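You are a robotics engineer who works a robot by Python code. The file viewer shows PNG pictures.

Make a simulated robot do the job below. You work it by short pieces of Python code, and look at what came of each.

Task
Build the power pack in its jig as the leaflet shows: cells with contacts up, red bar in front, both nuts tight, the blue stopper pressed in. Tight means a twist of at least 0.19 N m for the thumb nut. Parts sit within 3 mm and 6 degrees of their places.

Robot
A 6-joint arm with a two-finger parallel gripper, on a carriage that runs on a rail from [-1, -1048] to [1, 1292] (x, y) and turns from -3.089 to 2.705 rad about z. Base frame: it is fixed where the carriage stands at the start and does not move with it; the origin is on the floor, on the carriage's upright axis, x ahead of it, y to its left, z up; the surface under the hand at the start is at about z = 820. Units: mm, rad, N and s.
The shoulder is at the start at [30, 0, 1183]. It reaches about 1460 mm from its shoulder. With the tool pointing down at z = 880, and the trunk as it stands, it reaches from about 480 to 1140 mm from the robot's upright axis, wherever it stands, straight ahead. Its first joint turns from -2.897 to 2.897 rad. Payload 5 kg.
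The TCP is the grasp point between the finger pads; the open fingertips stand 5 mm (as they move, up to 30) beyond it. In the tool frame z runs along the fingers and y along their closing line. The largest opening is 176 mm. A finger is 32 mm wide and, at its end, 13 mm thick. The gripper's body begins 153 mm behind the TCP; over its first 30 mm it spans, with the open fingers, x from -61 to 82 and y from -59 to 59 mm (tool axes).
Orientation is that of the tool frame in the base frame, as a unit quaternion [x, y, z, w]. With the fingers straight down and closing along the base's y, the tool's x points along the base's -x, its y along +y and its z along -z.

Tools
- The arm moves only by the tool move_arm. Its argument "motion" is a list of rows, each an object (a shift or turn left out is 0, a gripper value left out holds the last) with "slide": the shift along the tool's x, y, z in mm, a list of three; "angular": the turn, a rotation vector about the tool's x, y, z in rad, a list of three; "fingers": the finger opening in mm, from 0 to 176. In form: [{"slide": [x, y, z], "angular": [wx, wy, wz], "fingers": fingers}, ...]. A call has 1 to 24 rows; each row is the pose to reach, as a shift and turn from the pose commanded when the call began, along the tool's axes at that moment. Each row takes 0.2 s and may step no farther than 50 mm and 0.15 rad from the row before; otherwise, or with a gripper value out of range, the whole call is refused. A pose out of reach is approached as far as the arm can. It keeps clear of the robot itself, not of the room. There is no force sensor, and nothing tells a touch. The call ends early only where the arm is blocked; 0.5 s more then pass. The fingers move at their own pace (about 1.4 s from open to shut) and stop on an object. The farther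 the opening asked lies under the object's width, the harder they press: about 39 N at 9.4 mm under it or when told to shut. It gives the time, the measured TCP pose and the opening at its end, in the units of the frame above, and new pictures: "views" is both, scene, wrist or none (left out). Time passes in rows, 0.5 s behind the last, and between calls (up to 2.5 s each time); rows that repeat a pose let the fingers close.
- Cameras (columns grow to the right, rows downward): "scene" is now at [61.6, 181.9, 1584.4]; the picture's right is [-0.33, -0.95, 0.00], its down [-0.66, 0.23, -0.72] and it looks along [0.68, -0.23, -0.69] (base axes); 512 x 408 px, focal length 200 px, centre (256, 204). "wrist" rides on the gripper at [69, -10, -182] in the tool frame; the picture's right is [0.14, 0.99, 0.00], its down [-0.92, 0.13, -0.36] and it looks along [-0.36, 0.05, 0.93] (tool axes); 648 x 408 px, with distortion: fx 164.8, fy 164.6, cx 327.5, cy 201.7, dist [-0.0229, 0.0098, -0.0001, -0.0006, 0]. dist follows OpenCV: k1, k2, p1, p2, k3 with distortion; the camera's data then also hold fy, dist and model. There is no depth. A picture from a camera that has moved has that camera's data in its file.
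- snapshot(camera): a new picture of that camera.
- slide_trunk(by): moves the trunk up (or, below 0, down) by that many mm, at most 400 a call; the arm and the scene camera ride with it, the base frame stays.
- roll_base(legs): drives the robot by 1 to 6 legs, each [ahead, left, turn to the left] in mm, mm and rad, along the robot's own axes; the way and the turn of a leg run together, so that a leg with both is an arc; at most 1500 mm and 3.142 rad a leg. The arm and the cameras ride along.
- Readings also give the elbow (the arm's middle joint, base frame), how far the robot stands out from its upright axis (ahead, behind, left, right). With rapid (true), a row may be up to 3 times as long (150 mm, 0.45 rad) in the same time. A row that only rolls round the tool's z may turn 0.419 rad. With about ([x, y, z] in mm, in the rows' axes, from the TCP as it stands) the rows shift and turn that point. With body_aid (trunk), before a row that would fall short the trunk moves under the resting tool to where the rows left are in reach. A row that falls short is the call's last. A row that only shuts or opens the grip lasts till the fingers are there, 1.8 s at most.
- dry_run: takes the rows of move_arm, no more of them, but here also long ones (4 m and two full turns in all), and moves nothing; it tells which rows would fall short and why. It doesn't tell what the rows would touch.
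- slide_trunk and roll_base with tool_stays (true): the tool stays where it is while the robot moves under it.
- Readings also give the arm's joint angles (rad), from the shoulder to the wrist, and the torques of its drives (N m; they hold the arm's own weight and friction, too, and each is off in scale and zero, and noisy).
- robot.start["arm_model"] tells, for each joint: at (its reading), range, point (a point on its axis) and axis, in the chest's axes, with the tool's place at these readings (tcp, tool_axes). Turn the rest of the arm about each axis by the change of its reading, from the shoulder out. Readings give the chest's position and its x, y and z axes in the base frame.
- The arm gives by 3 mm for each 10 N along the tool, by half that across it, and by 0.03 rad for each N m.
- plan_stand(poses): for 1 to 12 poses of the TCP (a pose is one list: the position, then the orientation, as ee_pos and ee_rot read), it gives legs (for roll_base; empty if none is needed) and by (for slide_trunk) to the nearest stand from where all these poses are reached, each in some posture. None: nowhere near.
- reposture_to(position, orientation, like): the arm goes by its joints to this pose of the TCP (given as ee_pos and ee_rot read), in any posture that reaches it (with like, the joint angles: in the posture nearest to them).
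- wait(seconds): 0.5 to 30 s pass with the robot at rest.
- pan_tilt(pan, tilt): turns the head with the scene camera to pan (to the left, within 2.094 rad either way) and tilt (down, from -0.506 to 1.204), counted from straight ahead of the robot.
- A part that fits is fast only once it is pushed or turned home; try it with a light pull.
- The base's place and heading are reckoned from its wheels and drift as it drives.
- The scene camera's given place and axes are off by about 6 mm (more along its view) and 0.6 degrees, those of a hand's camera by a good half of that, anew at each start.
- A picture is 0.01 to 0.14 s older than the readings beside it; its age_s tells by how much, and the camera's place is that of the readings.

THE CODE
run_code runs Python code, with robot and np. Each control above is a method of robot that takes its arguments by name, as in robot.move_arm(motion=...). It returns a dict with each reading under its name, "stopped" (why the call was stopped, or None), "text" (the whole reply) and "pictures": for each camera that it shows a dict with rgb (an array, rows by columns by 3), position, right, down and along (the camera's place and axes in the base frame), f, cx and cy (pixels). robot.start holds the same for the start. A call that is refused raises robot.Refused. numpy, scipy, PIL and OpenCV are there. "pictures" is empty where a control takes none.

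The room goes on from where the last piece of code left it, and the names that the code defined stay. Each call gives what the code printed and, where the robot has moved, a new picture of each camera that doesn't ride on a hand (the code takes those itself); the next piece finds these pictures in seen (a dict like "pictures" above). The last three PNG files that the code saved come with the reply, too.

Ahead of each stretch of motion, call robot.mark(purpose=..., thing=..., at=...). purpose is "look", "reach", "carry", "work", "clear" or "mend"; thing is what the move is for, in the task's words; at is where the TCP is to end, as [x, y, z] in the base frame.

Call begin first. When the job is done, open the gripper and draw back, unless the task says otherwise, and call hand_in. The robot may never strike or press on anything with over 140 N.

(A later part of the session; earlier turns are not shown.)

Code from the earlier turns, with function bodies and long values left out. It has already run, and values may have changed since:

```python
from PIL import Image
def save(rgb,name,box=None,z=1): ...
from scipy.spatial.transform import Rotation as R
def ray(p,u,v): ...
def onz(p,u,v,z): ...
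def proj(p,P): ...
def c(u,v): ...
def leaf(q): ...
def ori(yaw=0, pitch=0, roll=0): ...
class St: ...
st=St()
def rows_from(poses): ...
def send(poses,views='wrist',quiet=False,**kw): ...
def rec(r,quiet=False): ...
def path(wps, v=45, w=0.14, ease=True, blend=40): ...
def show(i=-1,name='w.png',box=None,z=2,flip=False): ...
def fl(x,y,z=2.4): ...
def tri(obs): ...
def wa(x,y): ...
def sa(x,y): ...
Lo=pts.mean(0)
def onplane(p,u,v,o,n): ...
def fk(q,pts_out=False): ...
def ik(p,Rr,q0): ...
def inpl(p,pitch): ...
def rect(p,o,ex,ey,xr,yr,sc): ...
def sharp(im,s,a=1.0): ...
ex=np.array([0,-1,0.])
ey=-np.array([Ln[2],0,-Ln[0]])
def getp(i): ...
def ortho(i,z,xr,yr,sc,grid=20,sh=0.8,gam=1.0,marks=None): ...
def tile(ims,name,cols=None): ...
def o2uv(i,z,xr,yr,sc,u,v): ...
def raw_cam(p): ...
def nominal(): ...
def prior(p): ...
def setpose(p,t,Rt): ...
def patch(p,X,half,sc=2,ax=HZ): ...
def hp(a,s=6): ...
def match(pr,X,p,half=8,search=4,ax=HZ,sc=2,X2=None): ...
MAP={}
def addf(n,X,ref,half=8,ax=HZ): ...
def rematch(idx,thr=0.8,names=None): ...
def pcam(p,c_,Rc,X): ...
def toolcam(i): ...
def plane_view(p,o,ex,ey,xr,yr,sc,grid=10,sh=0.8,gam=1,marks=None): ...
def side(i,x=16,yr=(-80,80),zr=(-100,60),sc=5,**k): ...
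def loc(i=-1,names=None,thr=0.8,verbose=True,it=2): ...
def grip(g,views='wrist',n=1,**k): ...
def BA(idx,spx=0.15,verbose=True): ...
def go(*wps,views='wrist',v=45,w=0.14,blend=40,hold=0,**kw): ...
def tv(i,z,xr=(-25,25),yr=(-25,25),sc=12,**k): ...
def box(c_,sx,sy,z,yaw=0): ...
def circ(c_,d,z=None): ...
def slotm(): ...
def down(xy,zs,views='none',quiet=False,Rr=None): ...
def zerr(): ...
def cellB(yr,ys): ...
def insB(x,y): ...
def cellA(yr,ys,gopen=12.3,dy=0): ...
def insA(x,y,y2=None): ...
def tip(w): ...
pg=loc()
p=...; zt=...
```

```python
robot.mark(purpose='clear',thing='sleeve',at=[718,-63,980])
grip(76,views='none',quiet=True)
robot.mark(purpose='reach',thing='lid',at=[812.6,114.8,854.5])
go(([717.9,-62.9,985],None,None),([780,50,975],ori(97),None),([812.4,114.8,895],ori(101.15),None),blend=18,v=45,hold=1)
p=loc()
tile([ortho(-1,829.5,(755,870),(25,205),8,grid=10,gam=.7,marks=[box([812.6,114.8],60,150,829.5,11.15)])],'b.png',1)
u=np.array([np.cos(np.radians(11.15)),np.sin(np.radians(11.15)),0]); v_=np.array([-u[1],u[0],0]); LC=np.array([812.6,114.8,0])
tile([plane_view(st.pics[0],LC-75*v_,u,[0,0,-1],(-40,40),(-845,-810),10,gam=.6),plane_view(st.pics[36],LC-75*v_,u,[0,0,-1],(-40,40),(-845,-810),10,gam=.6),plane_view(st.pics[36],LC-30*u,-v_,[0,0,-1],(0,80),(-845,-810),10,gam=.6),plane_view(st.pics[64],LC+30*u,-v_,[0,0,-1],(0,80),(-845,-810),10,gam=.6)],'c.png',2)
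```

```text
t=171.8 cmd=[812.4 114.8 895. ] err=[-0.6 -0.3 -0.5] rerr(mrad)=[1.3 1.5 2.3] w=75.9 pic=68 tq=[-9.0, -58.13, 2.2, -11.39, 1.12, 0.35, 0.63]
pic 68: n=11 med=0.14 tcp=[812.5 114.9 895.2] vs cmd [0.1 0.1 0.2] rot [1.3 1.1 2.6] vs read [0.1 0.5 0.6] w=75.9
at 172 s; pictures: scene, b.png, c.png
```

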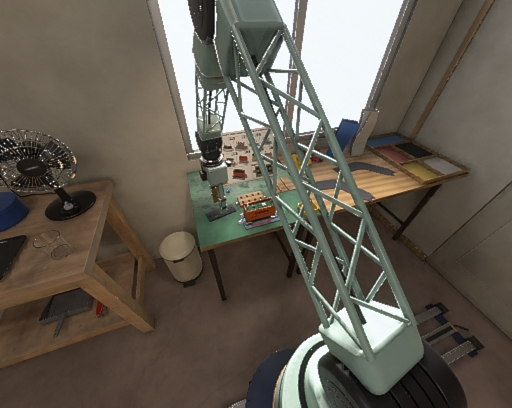

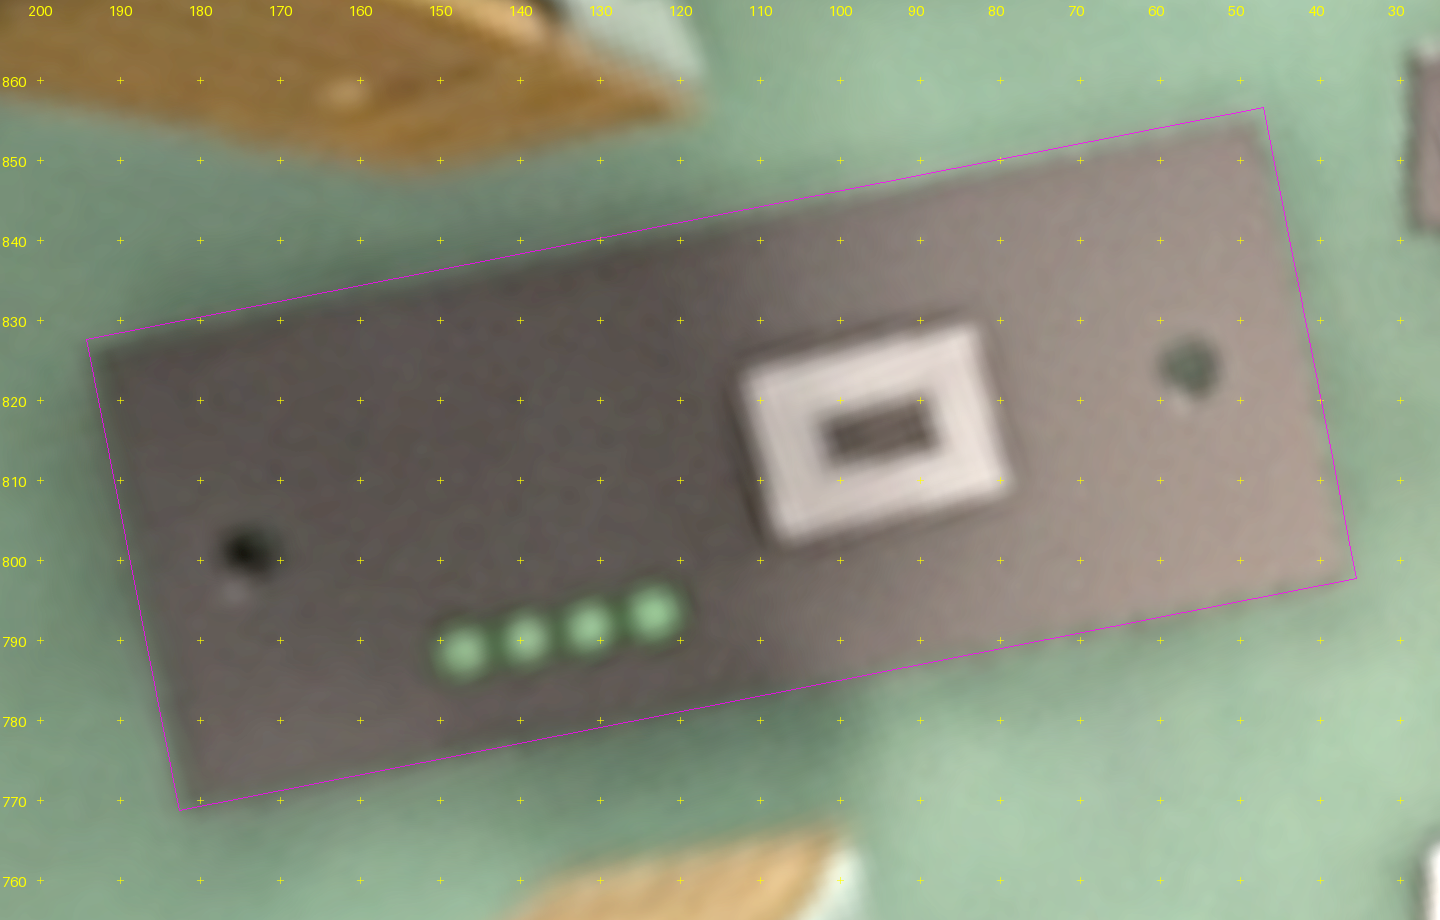

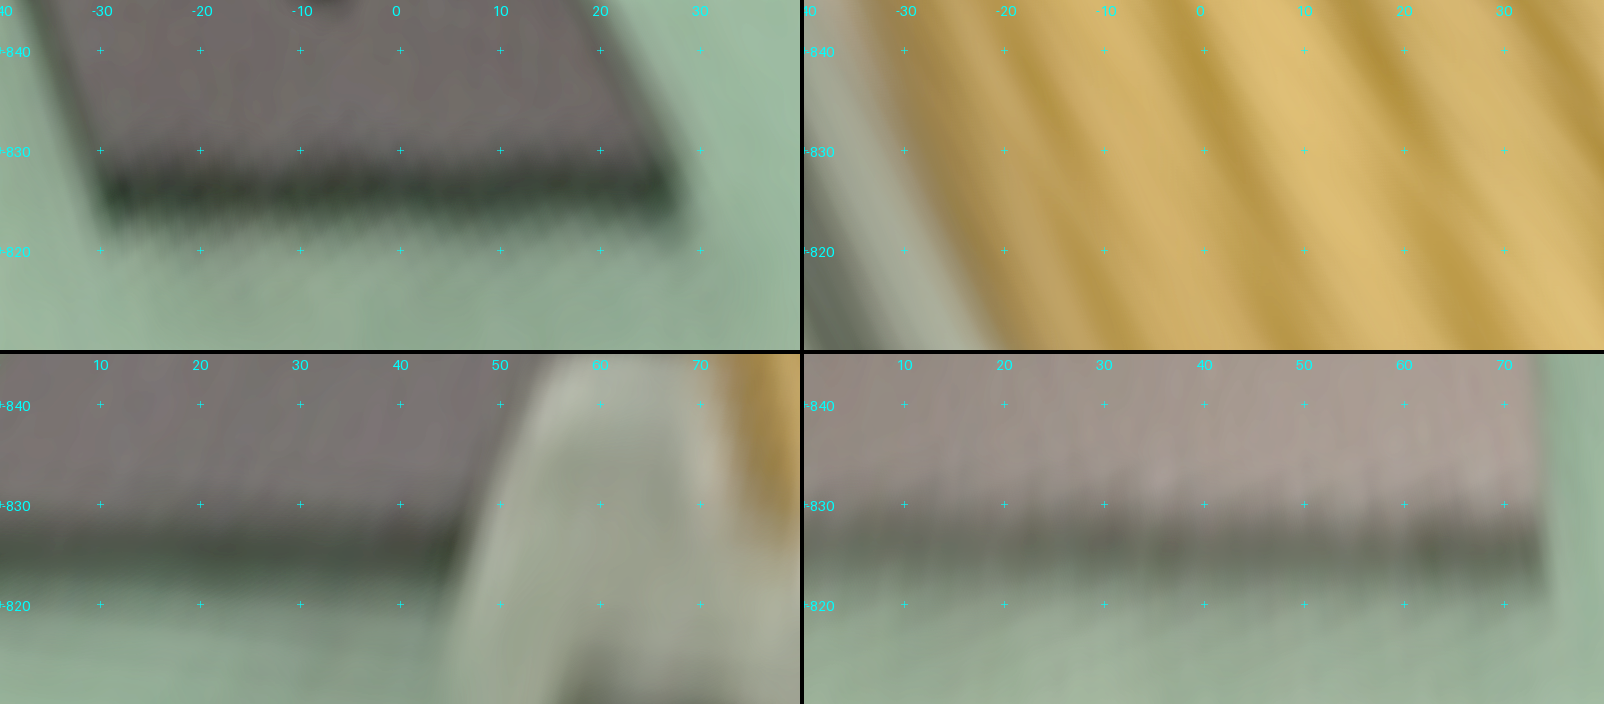

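```python
go(([812.1,114.9,854],ori(101.0),None),v=18,views='none',hold=1)
grip(51,quiet=True); print('held',st.r['width']); pg=loc()
for n in ('lidL','lidR','port','led'): MAP[n]['until']=len(st.pics)-1
tile([ortho(-1,828.8,(755,870),(25,205),7,grid=10,gam=.7,marks=[box([812.3,114.9],60,150,828.8,11.15)])],'b.png',1)
robot.mark(purpose='carry',thing='lid',at=[718.4,-63.1,941])
go(([812.1,114.9,920],None,None),([780,60,992],ori(97),None),([718.0,-63.0,991],ori(90),None),([718.0,-63.0,976],None,None),blend=20,v=42,hold=2)
p=loc(); zt=828.8+p['tp'][2]-pg['tp'][2]; print(zt)
RODS=np.array([[718.4,-3.1],[718.4,-123.0]])
tile([ortho(-1,zt,(680,757),(-150,25),8,grid=5,gam=.7,marks=[box([718.4,-63.05],60,150,zt)]+[circ([*r_,zt],8) for r_ in RODS])],'a.png',1)
```

```text
t=172.9 cmd=[812.1 114.9 854. ] err=[-0.1  0.6 -0.2] rerr(mrad)=[2.5 3.1 5. ] w=75.9 pic=None tq=[-8.59, -61.0, 2.27, -10.89, 1.19, 0.08, 0.49]
held 59.8
pic 69: n=8 med=0.20 tcp=[812.6 115.6 854.1] vs cmd [0.5 0.7 0.1] rot [ 0.6  2.3 -3.6] vs read [-0.3  0.1 -0. ] w=59.8
t=175.9 cmd=[718. -63. 976.] err=[ 0.5  0.6 -2.2] rerr(mrad)=[-2.8  2.8  0. ] w=59.8 pic=70 tq=[-9.51, -49.96, 1.5, -11.12, 1.09, 0.16, 0.59]
pic 70: n=22 med=0.10 tcp=[719.3 -62.8 974.5] vs cmd [ 1.3  0.2 -1.5] rot [-2.9  0.9  0.7] vs read [ 0.3 -0.2 -0.2] w=59.8
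949.1950380377041
at 176 s; pictures: scene, b.png, a.png
```

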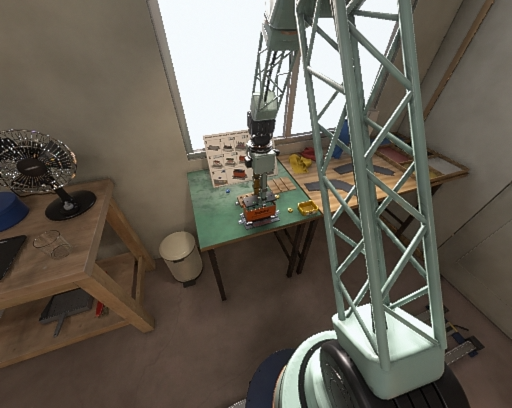

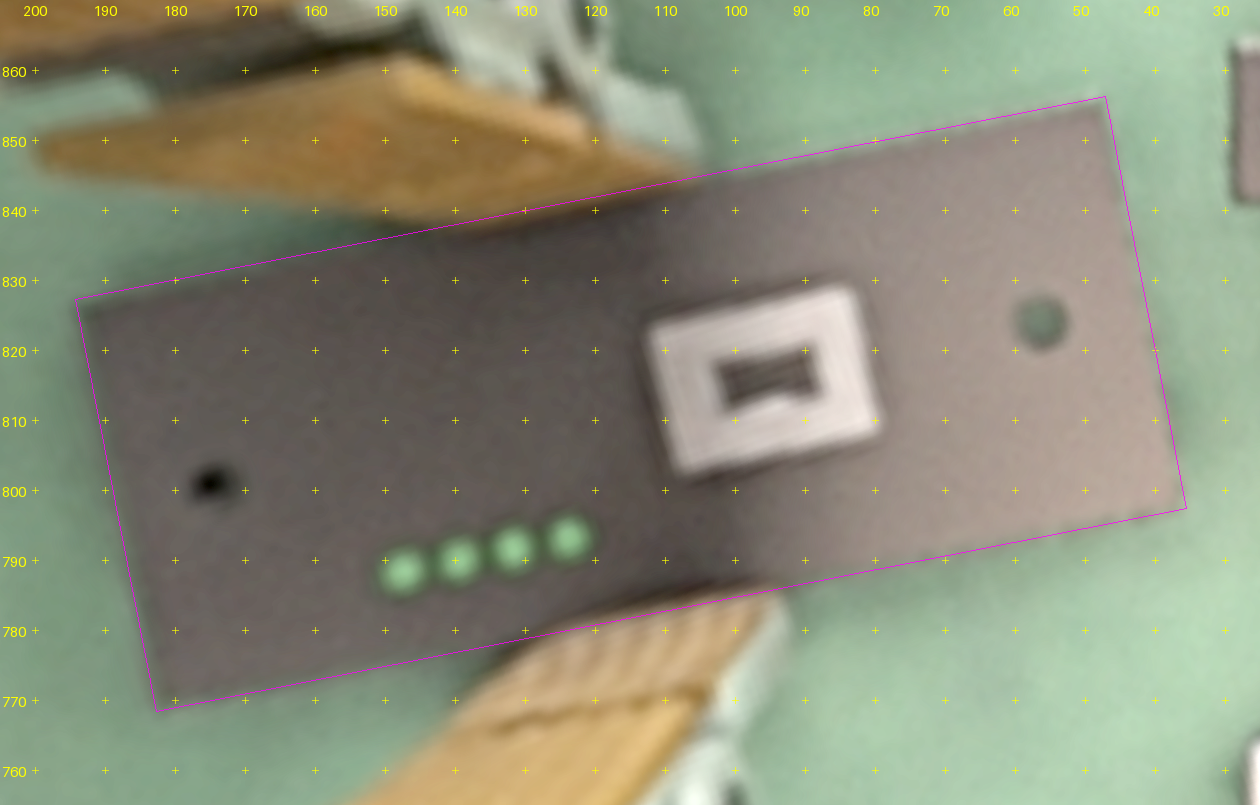

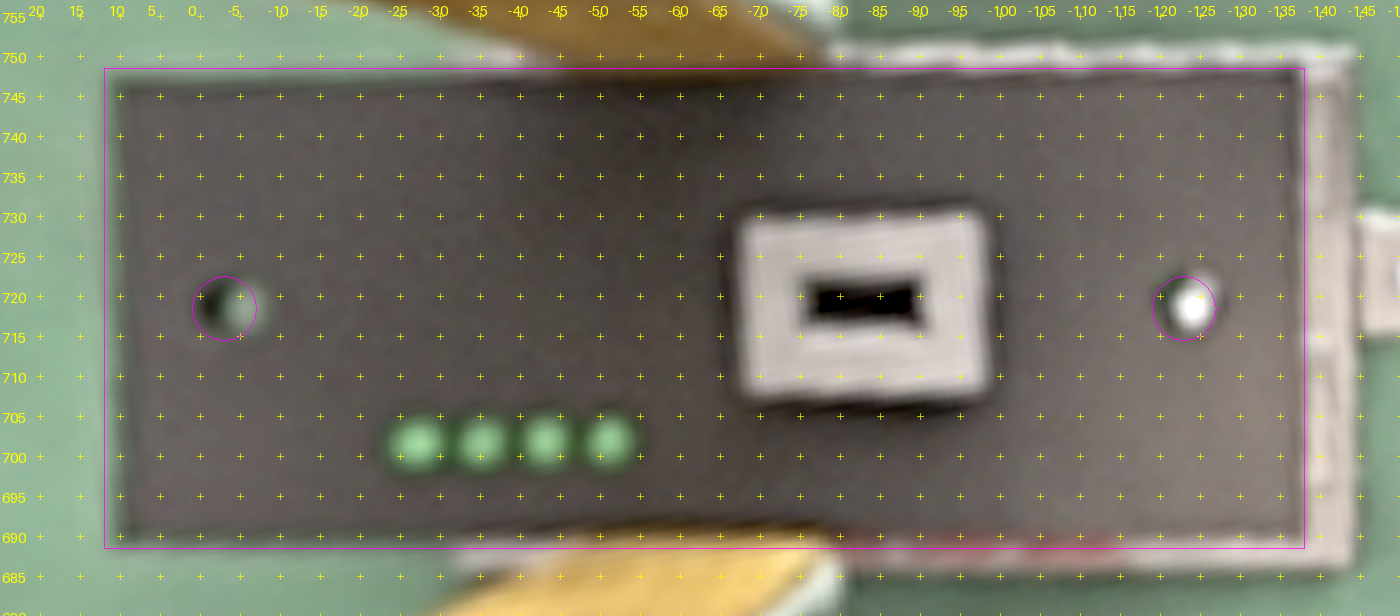

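```python
down((717.6,-62.9),(974,971.5,969,966,963.5,962),Rr=ori(89.7))
if zerr()<2.5:
    down((717.7,-62.8),(958,953,949,946,943.5,941.5,940,939,939),'wrist')
    p=loc(); zt=828.8+p['tp'][2]-pg['tp'][2]; print(zt)
    tile([ortho(-1,zt,(680,757),(-150,25),8,grid=5,gam=.7,marks=[box([718.4,-63.05],60,150,zt)])],'a.png',1)
```

```text
t=177.3 cmd=[717.6 -62.9 962. ] err=[1.2 0.1 1.9] rerr(mrad)=[-2.8  2.8 -3.3] w=59.8 pic=None tq=[-9.29, -49.59, 1.62, -11.3, 1.17, 0.08, 0.46]
t=179.2 cmd=[717.7 -62.8 939. ] err=[ 0.2 -0.9  6.6] rerr(mrad)=[ 1.4  1.4 -3.3] w=59.8 pic=71 tq=[-8.93, -39.38, 2.11, -7.36, 0.68, -0.51, 0.73]
pic 71: n=22 med=0.15 tcp=[718.7 -62.8 945.6] vs cmd [1.  0.  6.6] rot [ 1.5  0.6 -3.9] vs read [ 0.1  0.1 -0. ] w=59.8
920.2764841368028
at 179 s; pictures: scene, a.png
```

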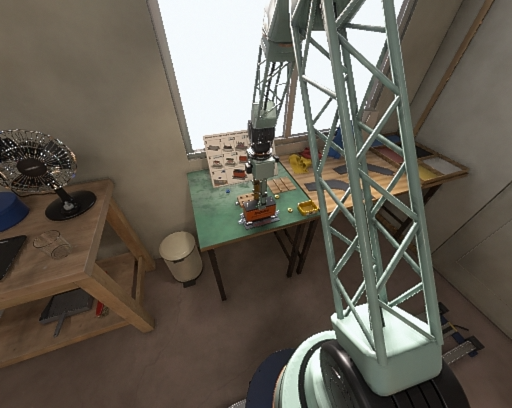

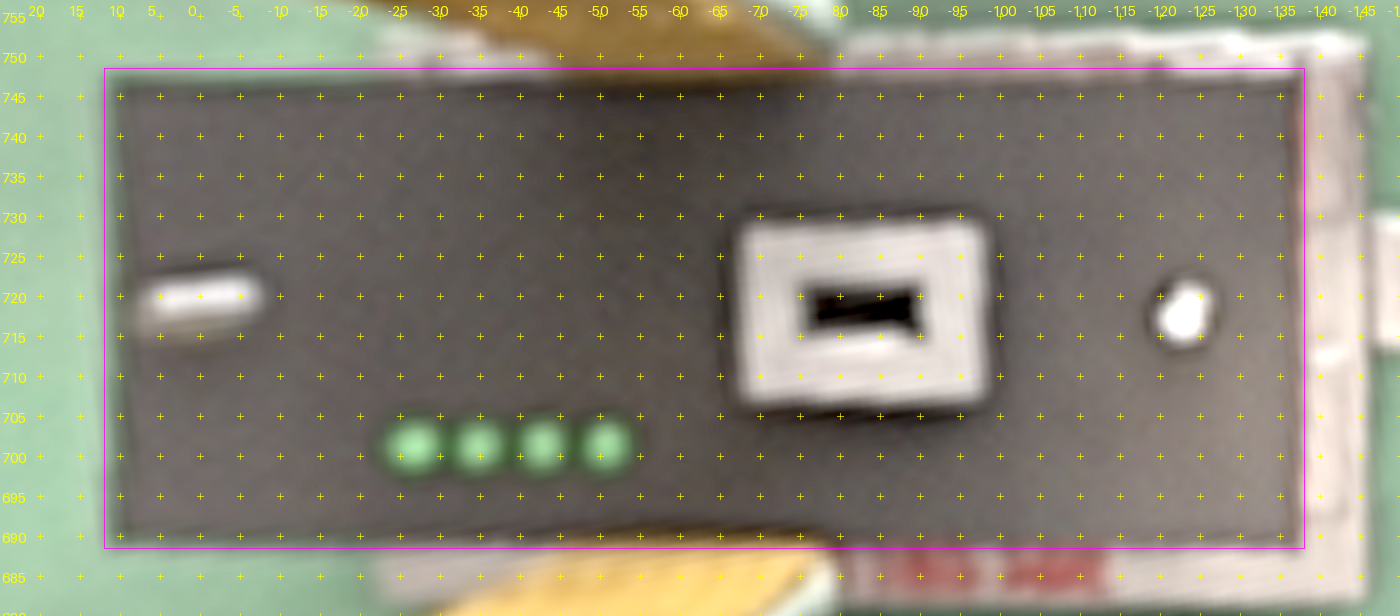

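```python
robot.mark(purpose='work',thing='lid',at=[718,-62.5,941])
seq=[(717.7,-62.4,942.5),(717.7,-61.2,943),(717.7,-60.8,943),(717.7,-61.5,942.5)]
send([(np.array(q),st.R,None) for q in seq]); p=loc(); zt=828.8+p['tp'][2]-pg['tp'][2]; print(zt)
tile([ortho(-1,zt,(680,757),(-150,25),8,grid=5,gam=.7,marks=[box([718.4,-63.05],60,150,zt)])],'a.png',1)
```

```text
t=180.2 cmd=[717.7 -61.5 942.5] err=[ 0.1 -1.7  3.1] rerr(mrad)=[-1.4  1.4 -3.3] w=59.8 pic=72 tq=[-9.15, -42.88, 2.29, -8.0, 1.29, -0.17, 0.5]
pic 72: n=23 med=0.14 tcp=[718.6 -62.3 945.7] vs cmd [ 0.9 -0.8  3.2] rot [ 0.9  0.8 -3.1] vs read [ 0.3  0.9 -0.4] w=59.8
920.3960946863867
at 180 s; pictures: scene, a.png
```

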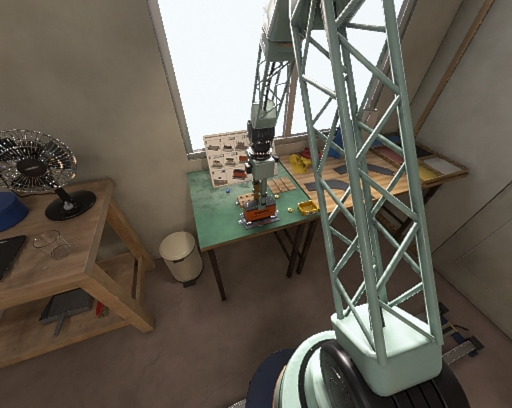

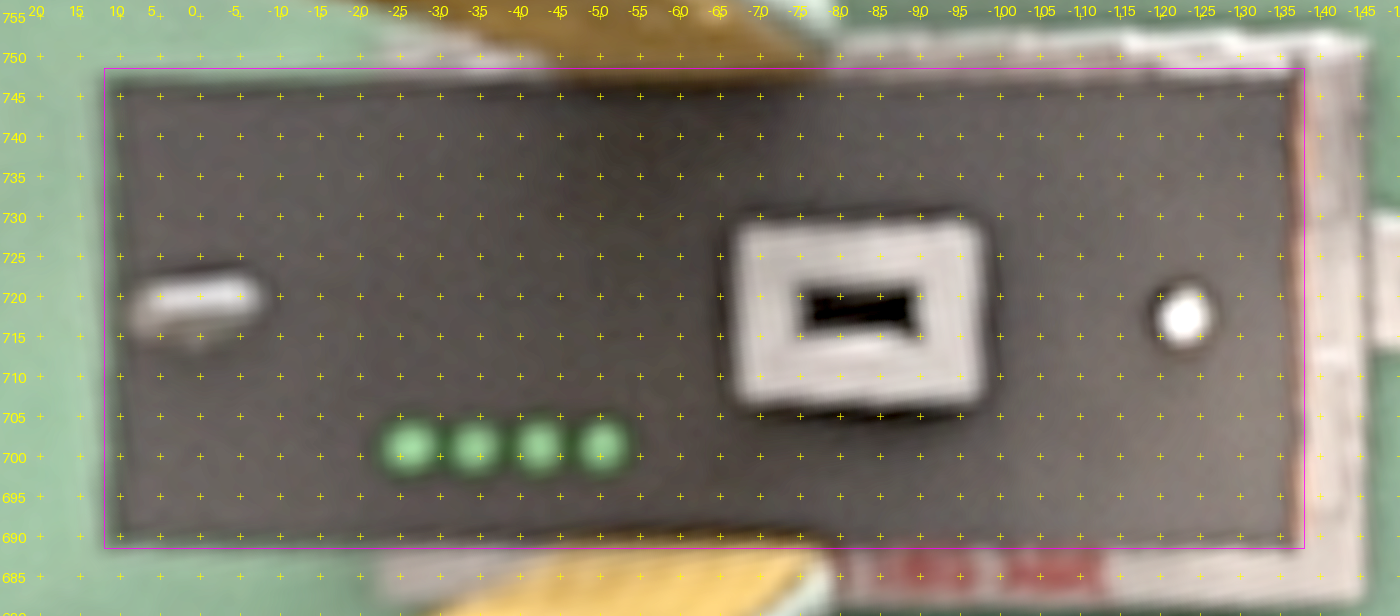

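```python
seq=[(717.9,-62.3,944),(717.9,-63.2,944),(717.9,-64.0,944),(717.9,-64.7,944),(717.9,-65.0,943.5),(717.9,-64.5,942.5)]
send([(np.array(q),st.R,None) for q in seq]); p=loc(); zt=828.8+p['tp'][2]-pg['tp'][2]; print(zt)
tile([ortho(-1,zt,(680,757),(-150,25),8,grid=5,gam=.7,marks=[box([718.4,-63.05],60,150,zt)])],'a.png',1)
```

```text
t=181.5 cmd=[717.9 -64.5 942.5] err=[0.3 0.3 3.4] rerr(mrad)=[4.2 1.4 1. ] w=59.8 pic=73 tq=[-7.76, -46.37, 2.12, -8.36, -0.12, 0.07, 1.05]
pic 73: n=22 med=0.19 tcp=[718.  -64.6 945.8] vs cmd [ 0.1 -0.1  3.3] rot [ 4.  -0.6 -0.9] vs read [-0.4 -0.6  0.5] w=59.8
920.4708782708251
at 182 s; pictures: scene, a.png
```

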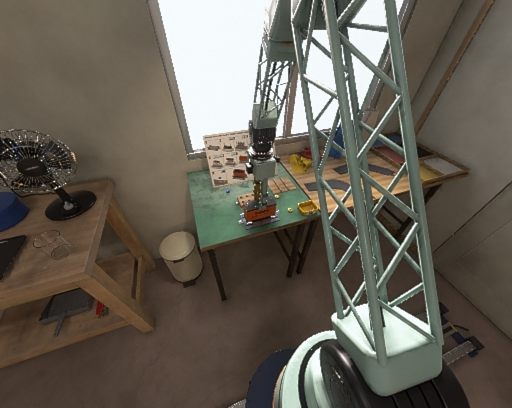

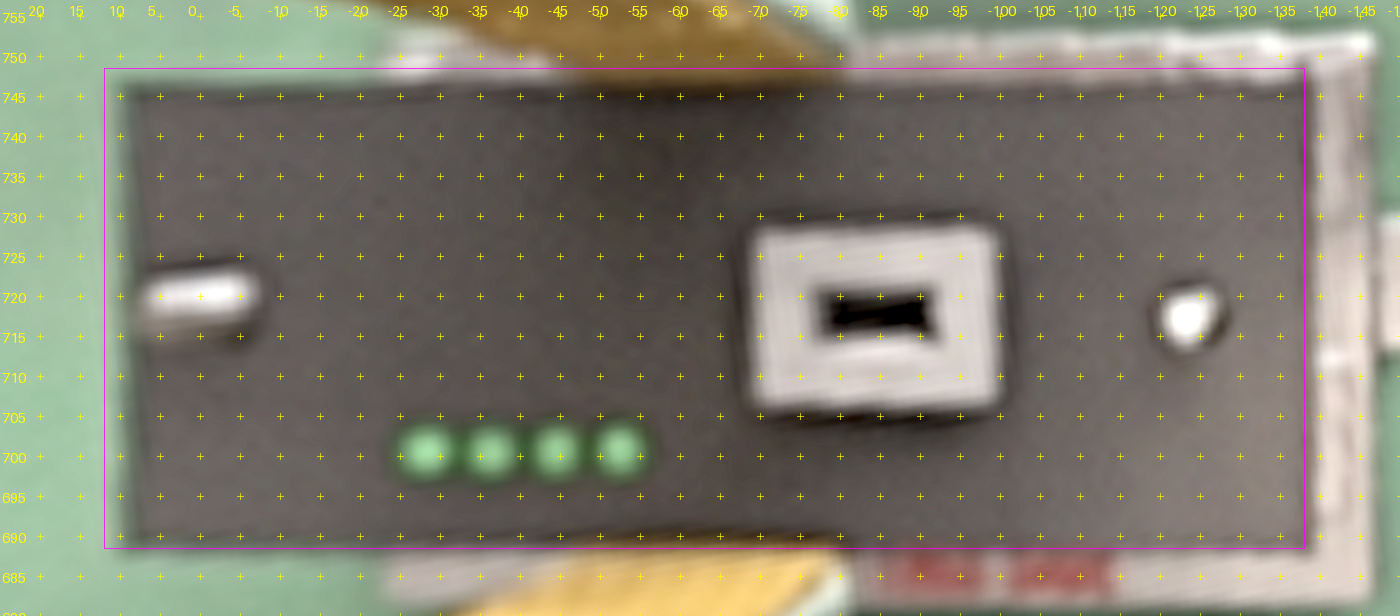

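```python
tile([ortho(i,911.4,(680,757),(-45,25),9,grid=5,marks=[box([718.4,-63.3],60,150,911.4),box([718.4,-63.3],55,145,911.4)]) for i in (67,68,69)],'a.png',3)
tile([ortho(67,911.4,(680,757),(-150,-80),9,grid=5,marks=[box([718.4,-63.3],60,150,911.4),box([718.4,-63.3],55,145,911.4)]),ortho(71,920.4,(680,757),(-150,-80),9,grid=5,marks=[box([718.4,-63.3],60,150,920.4)])],'b.png')
im=rect(st.pics[1],Lo,ex,ey,(-255,20),(20,135),5.5); Image.fromarray(sharp(im,7,1.0)).save('c.png')
```

```text
at 182 s; pictures: a.png, b.png, c.png
```

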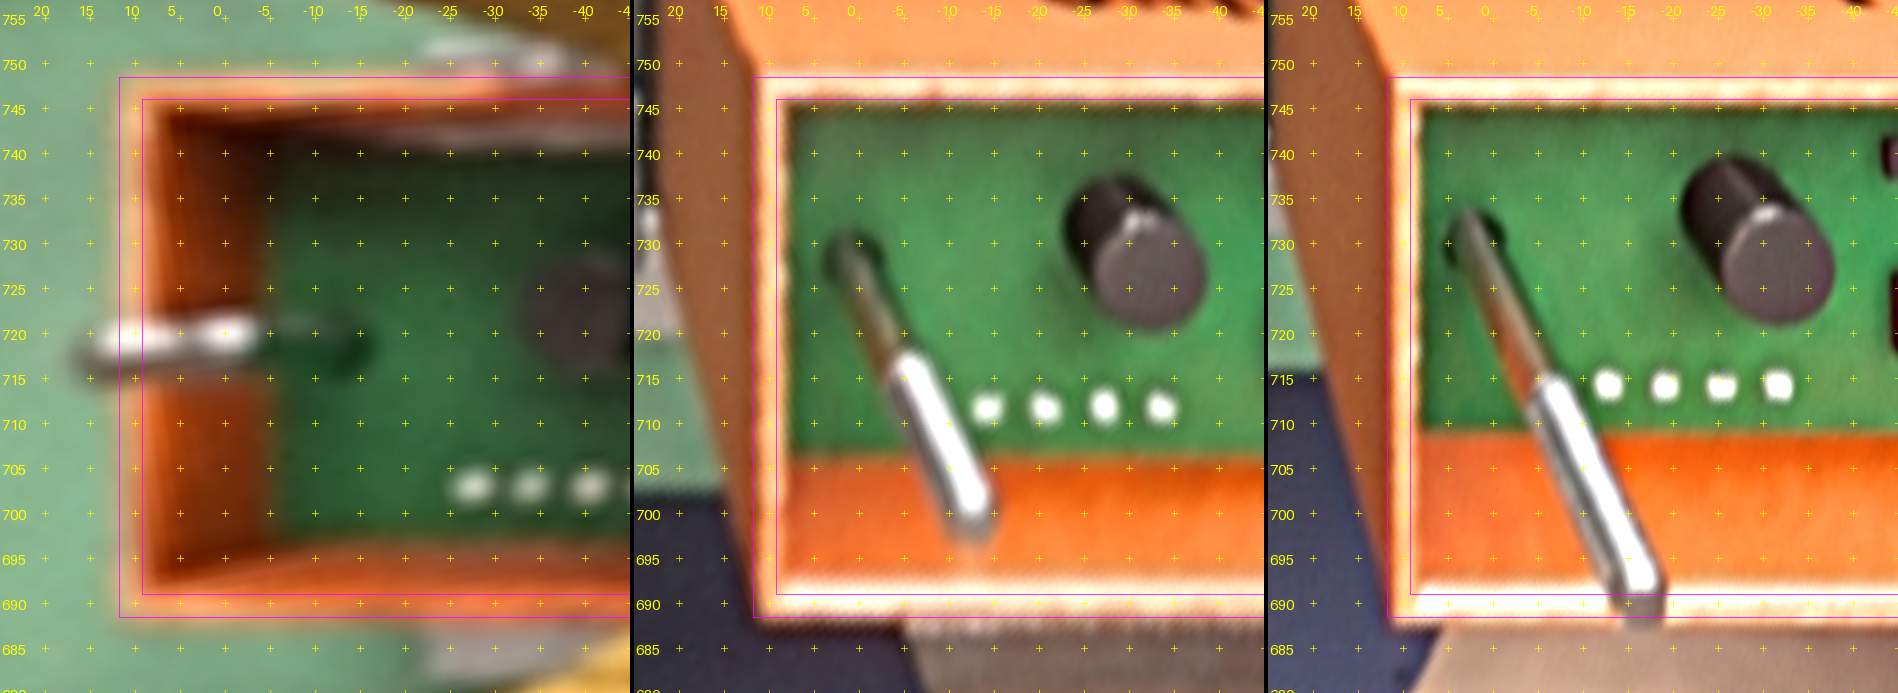

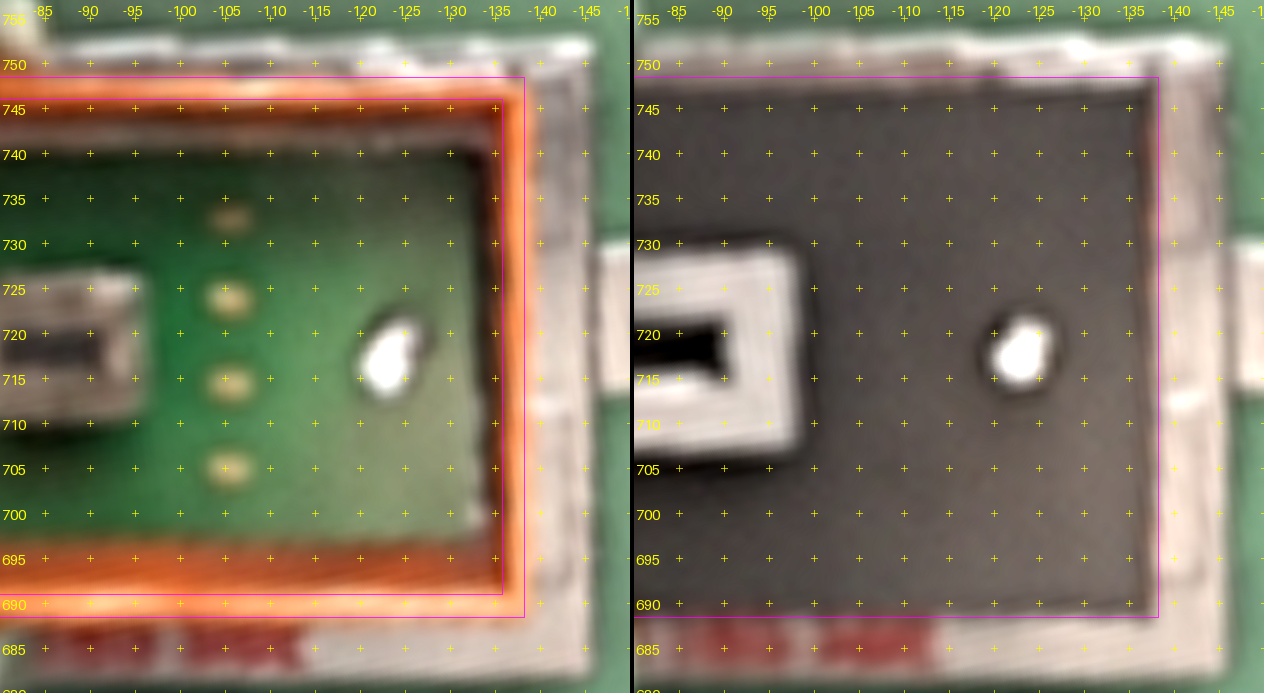

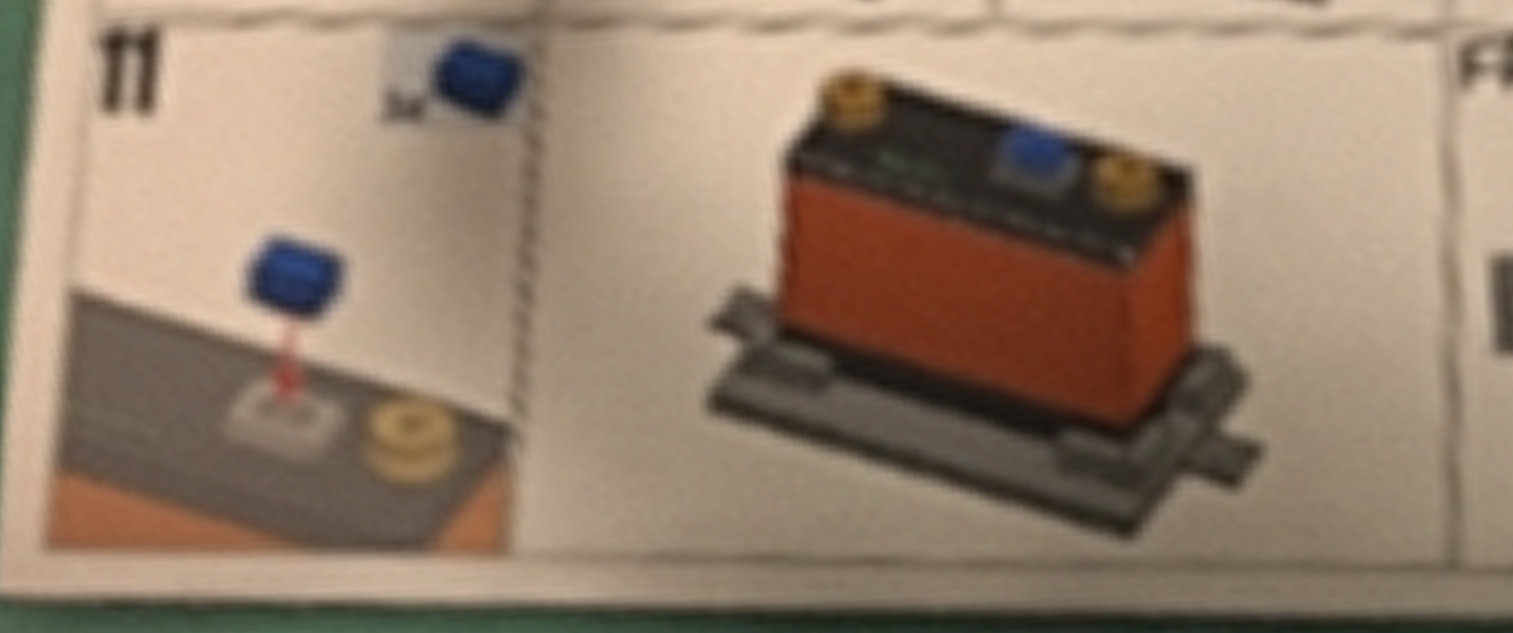

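```python
seq=[(717.9,-64.5,946.5),(718.5,-63.3,947.5),(718.5,-63.3,946),(718.5,-63.3,944),(718.5,-63.3,942),(718.5,-63.3,941)]
send([(np.array(q),ori(89.8),None) for q in seq]); p=loc(); zt=828.8+p['tp'][2]-pg['tp'][2]; print(zt)
tile([ortho(-1,zt,(680,757),(-150,25),8,grid=5,gam=.7,marks=[box([718.5,-63.8],60,150,zt)])],'a.png',1)
```

```text
t=182.9 cmd=[718.5 -63.3 941. ] err=[-1.3  1.9  4.8] rerr(mrad)=[ 2.8 -0.  -5. ] w=59.8 pic=74 tq=[-9.99, -42.42, 1.26, -8.32, 1.63, -0.05, 0.29]
pic 74: n=22 med=0.13 tcp=[718.5 -62.9 945.6] vs cmd [0.  0.4 4.6] rot [ 3.2 -0.9 -5.3] vs read [ 0.4 -0.5 -0.2] w=59.8
920.3361795534968
at 183 s; pictures: scene, a.png
```

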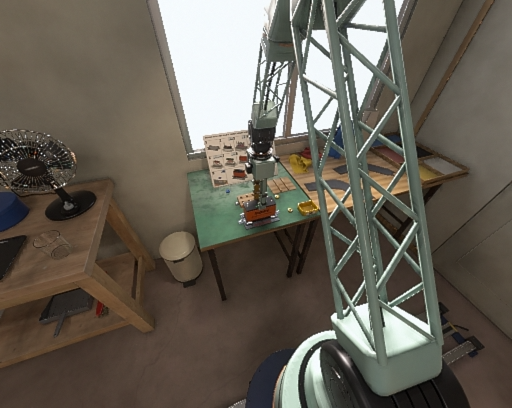

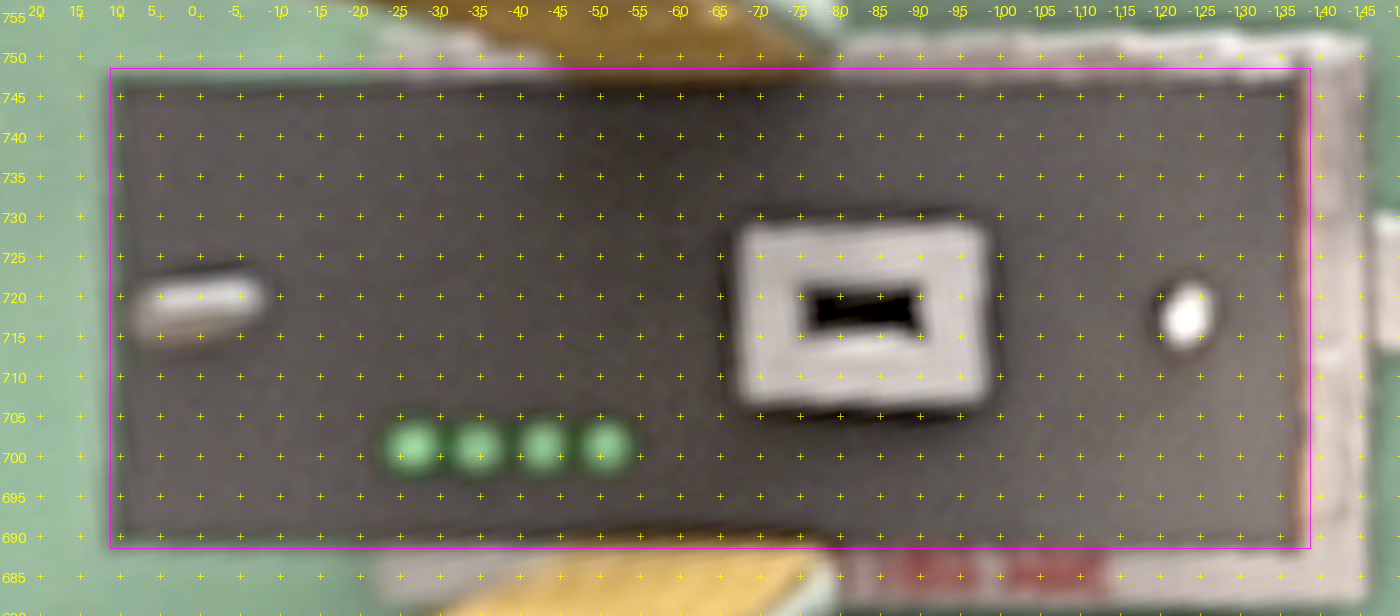

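```python
def tl(f): return R.from_rotvec(np.array([0.011,0.028,0])*f)*ori(89.8)
seq=[((718.5,-63.3,944),0.4),((718.5,-63.3,943),1),((718.6,-63.4,942.3),1),((719.6,-64.3,942.3),1),((720.8,-65.2,942.3),1),((721.0,-65.4,942),1),((720.6,-65.3,941.5),.6),((720.1,-65.1,941),.2),((719.6,-64.8,940.3),0),((719.2,-64.4,940),0)]
send([(np.array(q),tl(f),None) for q,f in seq]); p=loc(); zt=828.8+p['tp'][2]-pg['tp'][2]; print(zt)
tile([ortho(-1,zt,(680,757),(-150,25),8,grid=5,gam=.7,marks=[box([718.5,-63.8],60,150,zt)])],'a.png',1)
```

```text
t=185.0 cmd=[719.2 -64.4 940. ] err=[-0.7 -0.9  5.5] rerr(mrad)=[ 4.2  1.4 -0.7] w=59.8 pic=75 tq=[-8.48, -41.5, 1.45, -8.9, 1.71, -0.91, 0.1]
pic 75: n=22 med=0.18 tcp=[719.5 -64.7 945.9] vs cmd [ 0.3 -0.3  5.9] rot [4.4 1.7 0.3] vs read [ 0.3  0.  -0.7] w=59.8
920.5954997251513
at 185 s; pictures: scene, a.png
```

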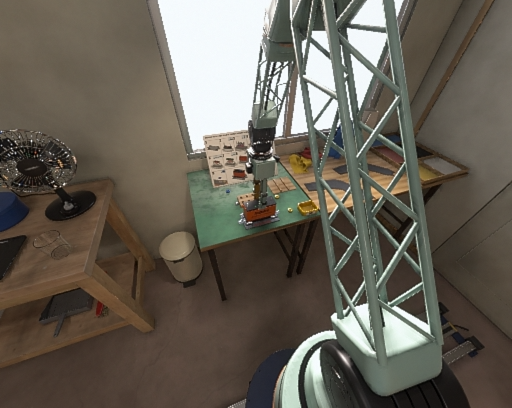

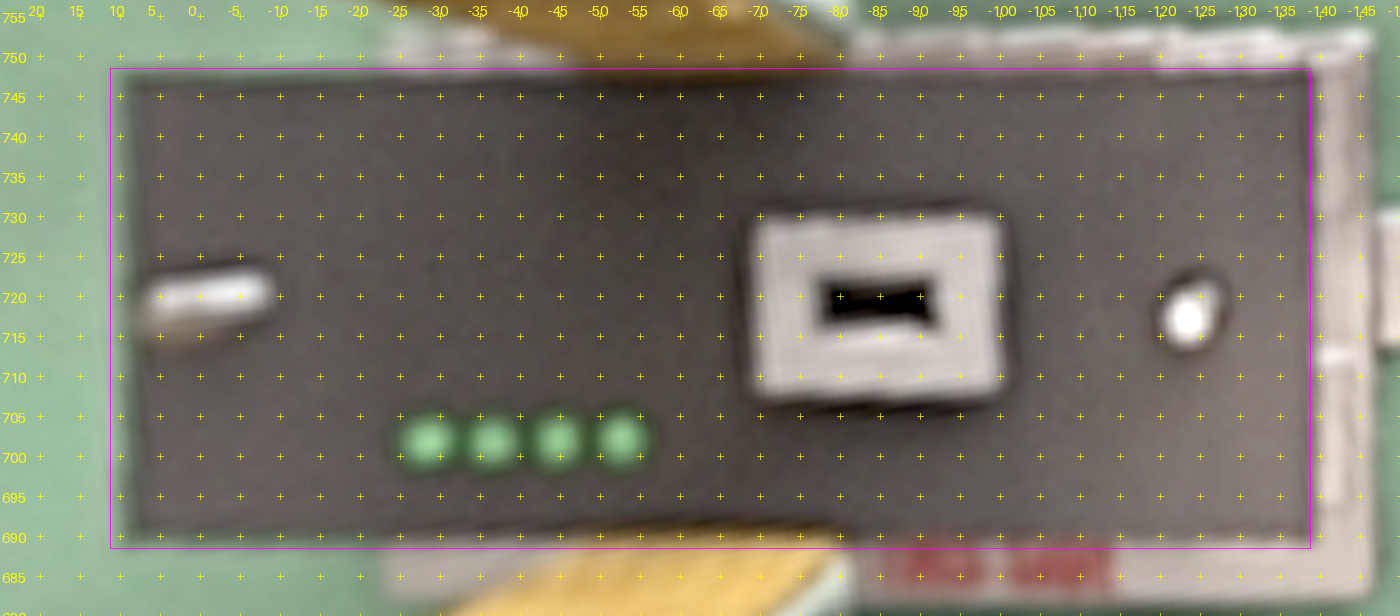

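```python
LP=np.array([m['X'] for n,m in MAP.items() if n.startswith('leaf')]); Lo2=LP.mean(0); Ln2=np.linalg.svd(LP-Lo2)[2][2]; Ln2=-Ln2*np.sign(Ln2[0])
ex2=np.cross([0,0,1.],Ln2); ex2/=np.linalg.norm(ex2); ey2=np.cross(ex2,Ln2); ey2*=-np.sign(ey2[2]); print(Lo2,Ln2*100,ex2,ey2)
def leafview(X,half,sc,n=3):
    X=np.array(X,float); X=X-Ln2*((X-Lo2)@Ln2); sc_=[]
    for i,p in enumerate(st.pics):
        P=np.array([X+a*ex2*half+b*ey2*half for a in(-1,1) for b in(-1,1)])
        if ((P-p['position'])@p['along']).min()<20: continue
        uv=proj(p,P)
        if uv[:,0].min()<0 or uv[:,0].max()>648 or uv[:,1].min()<0 or uv[:,1].max()>285: continue
        sc_.append((min(np.linalg.norm(uv[0]-uv[1]),np.linalg.norm(uv[0]-uv[2]))/2/half,i))
    sc_.sort(reverse=True); print(sc_[:6])
    return [plane_view(st.pics[i],X,ex2,ey2,(-half,half),(-half,half),sc,grid=100) for _,i in sc_[:n]]
tile(leafview([1056,-71,872],42,9,4),'a.png',2)
tile(leafview([1092,-176,946],36,10,4),'b.png',2)
tile(leafview([1052,70,870],36,10,4),'c.png',2)
```

```text
[1080.6  -80.3  924.8] [-86.4   1.1  50.3] [-0. -1.  0.] [-0.5  0.  -0.9]
[(np.float64(1.2547820966316234), 11), (np.float64(1.2325390955408282), 10), (np.float64(1.1494744570427355), 18), (np.float64(1.016269744048267), 21), (np.float64(0.9899934105500763), 38), (np.float64(0.9777477351306658), 72)]
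[(np.float64(0.5413970155335965), 1), (np.float64(0.5138840872564397), 3), (np.float64(0.4330372898909903), 0)]
[(np.float64(1.4353348877708478), 68), (np.float64(0.7952447989749245), 15), (np.float64(0.7699175601306397), 64), (np.float64(0.7696884736961741), 65), (np.float64(0.7653934054937498), 13), (np.float64(0.752908309024927), 20)]
at 185 s; pictures: a.png, b.png, c.png
```

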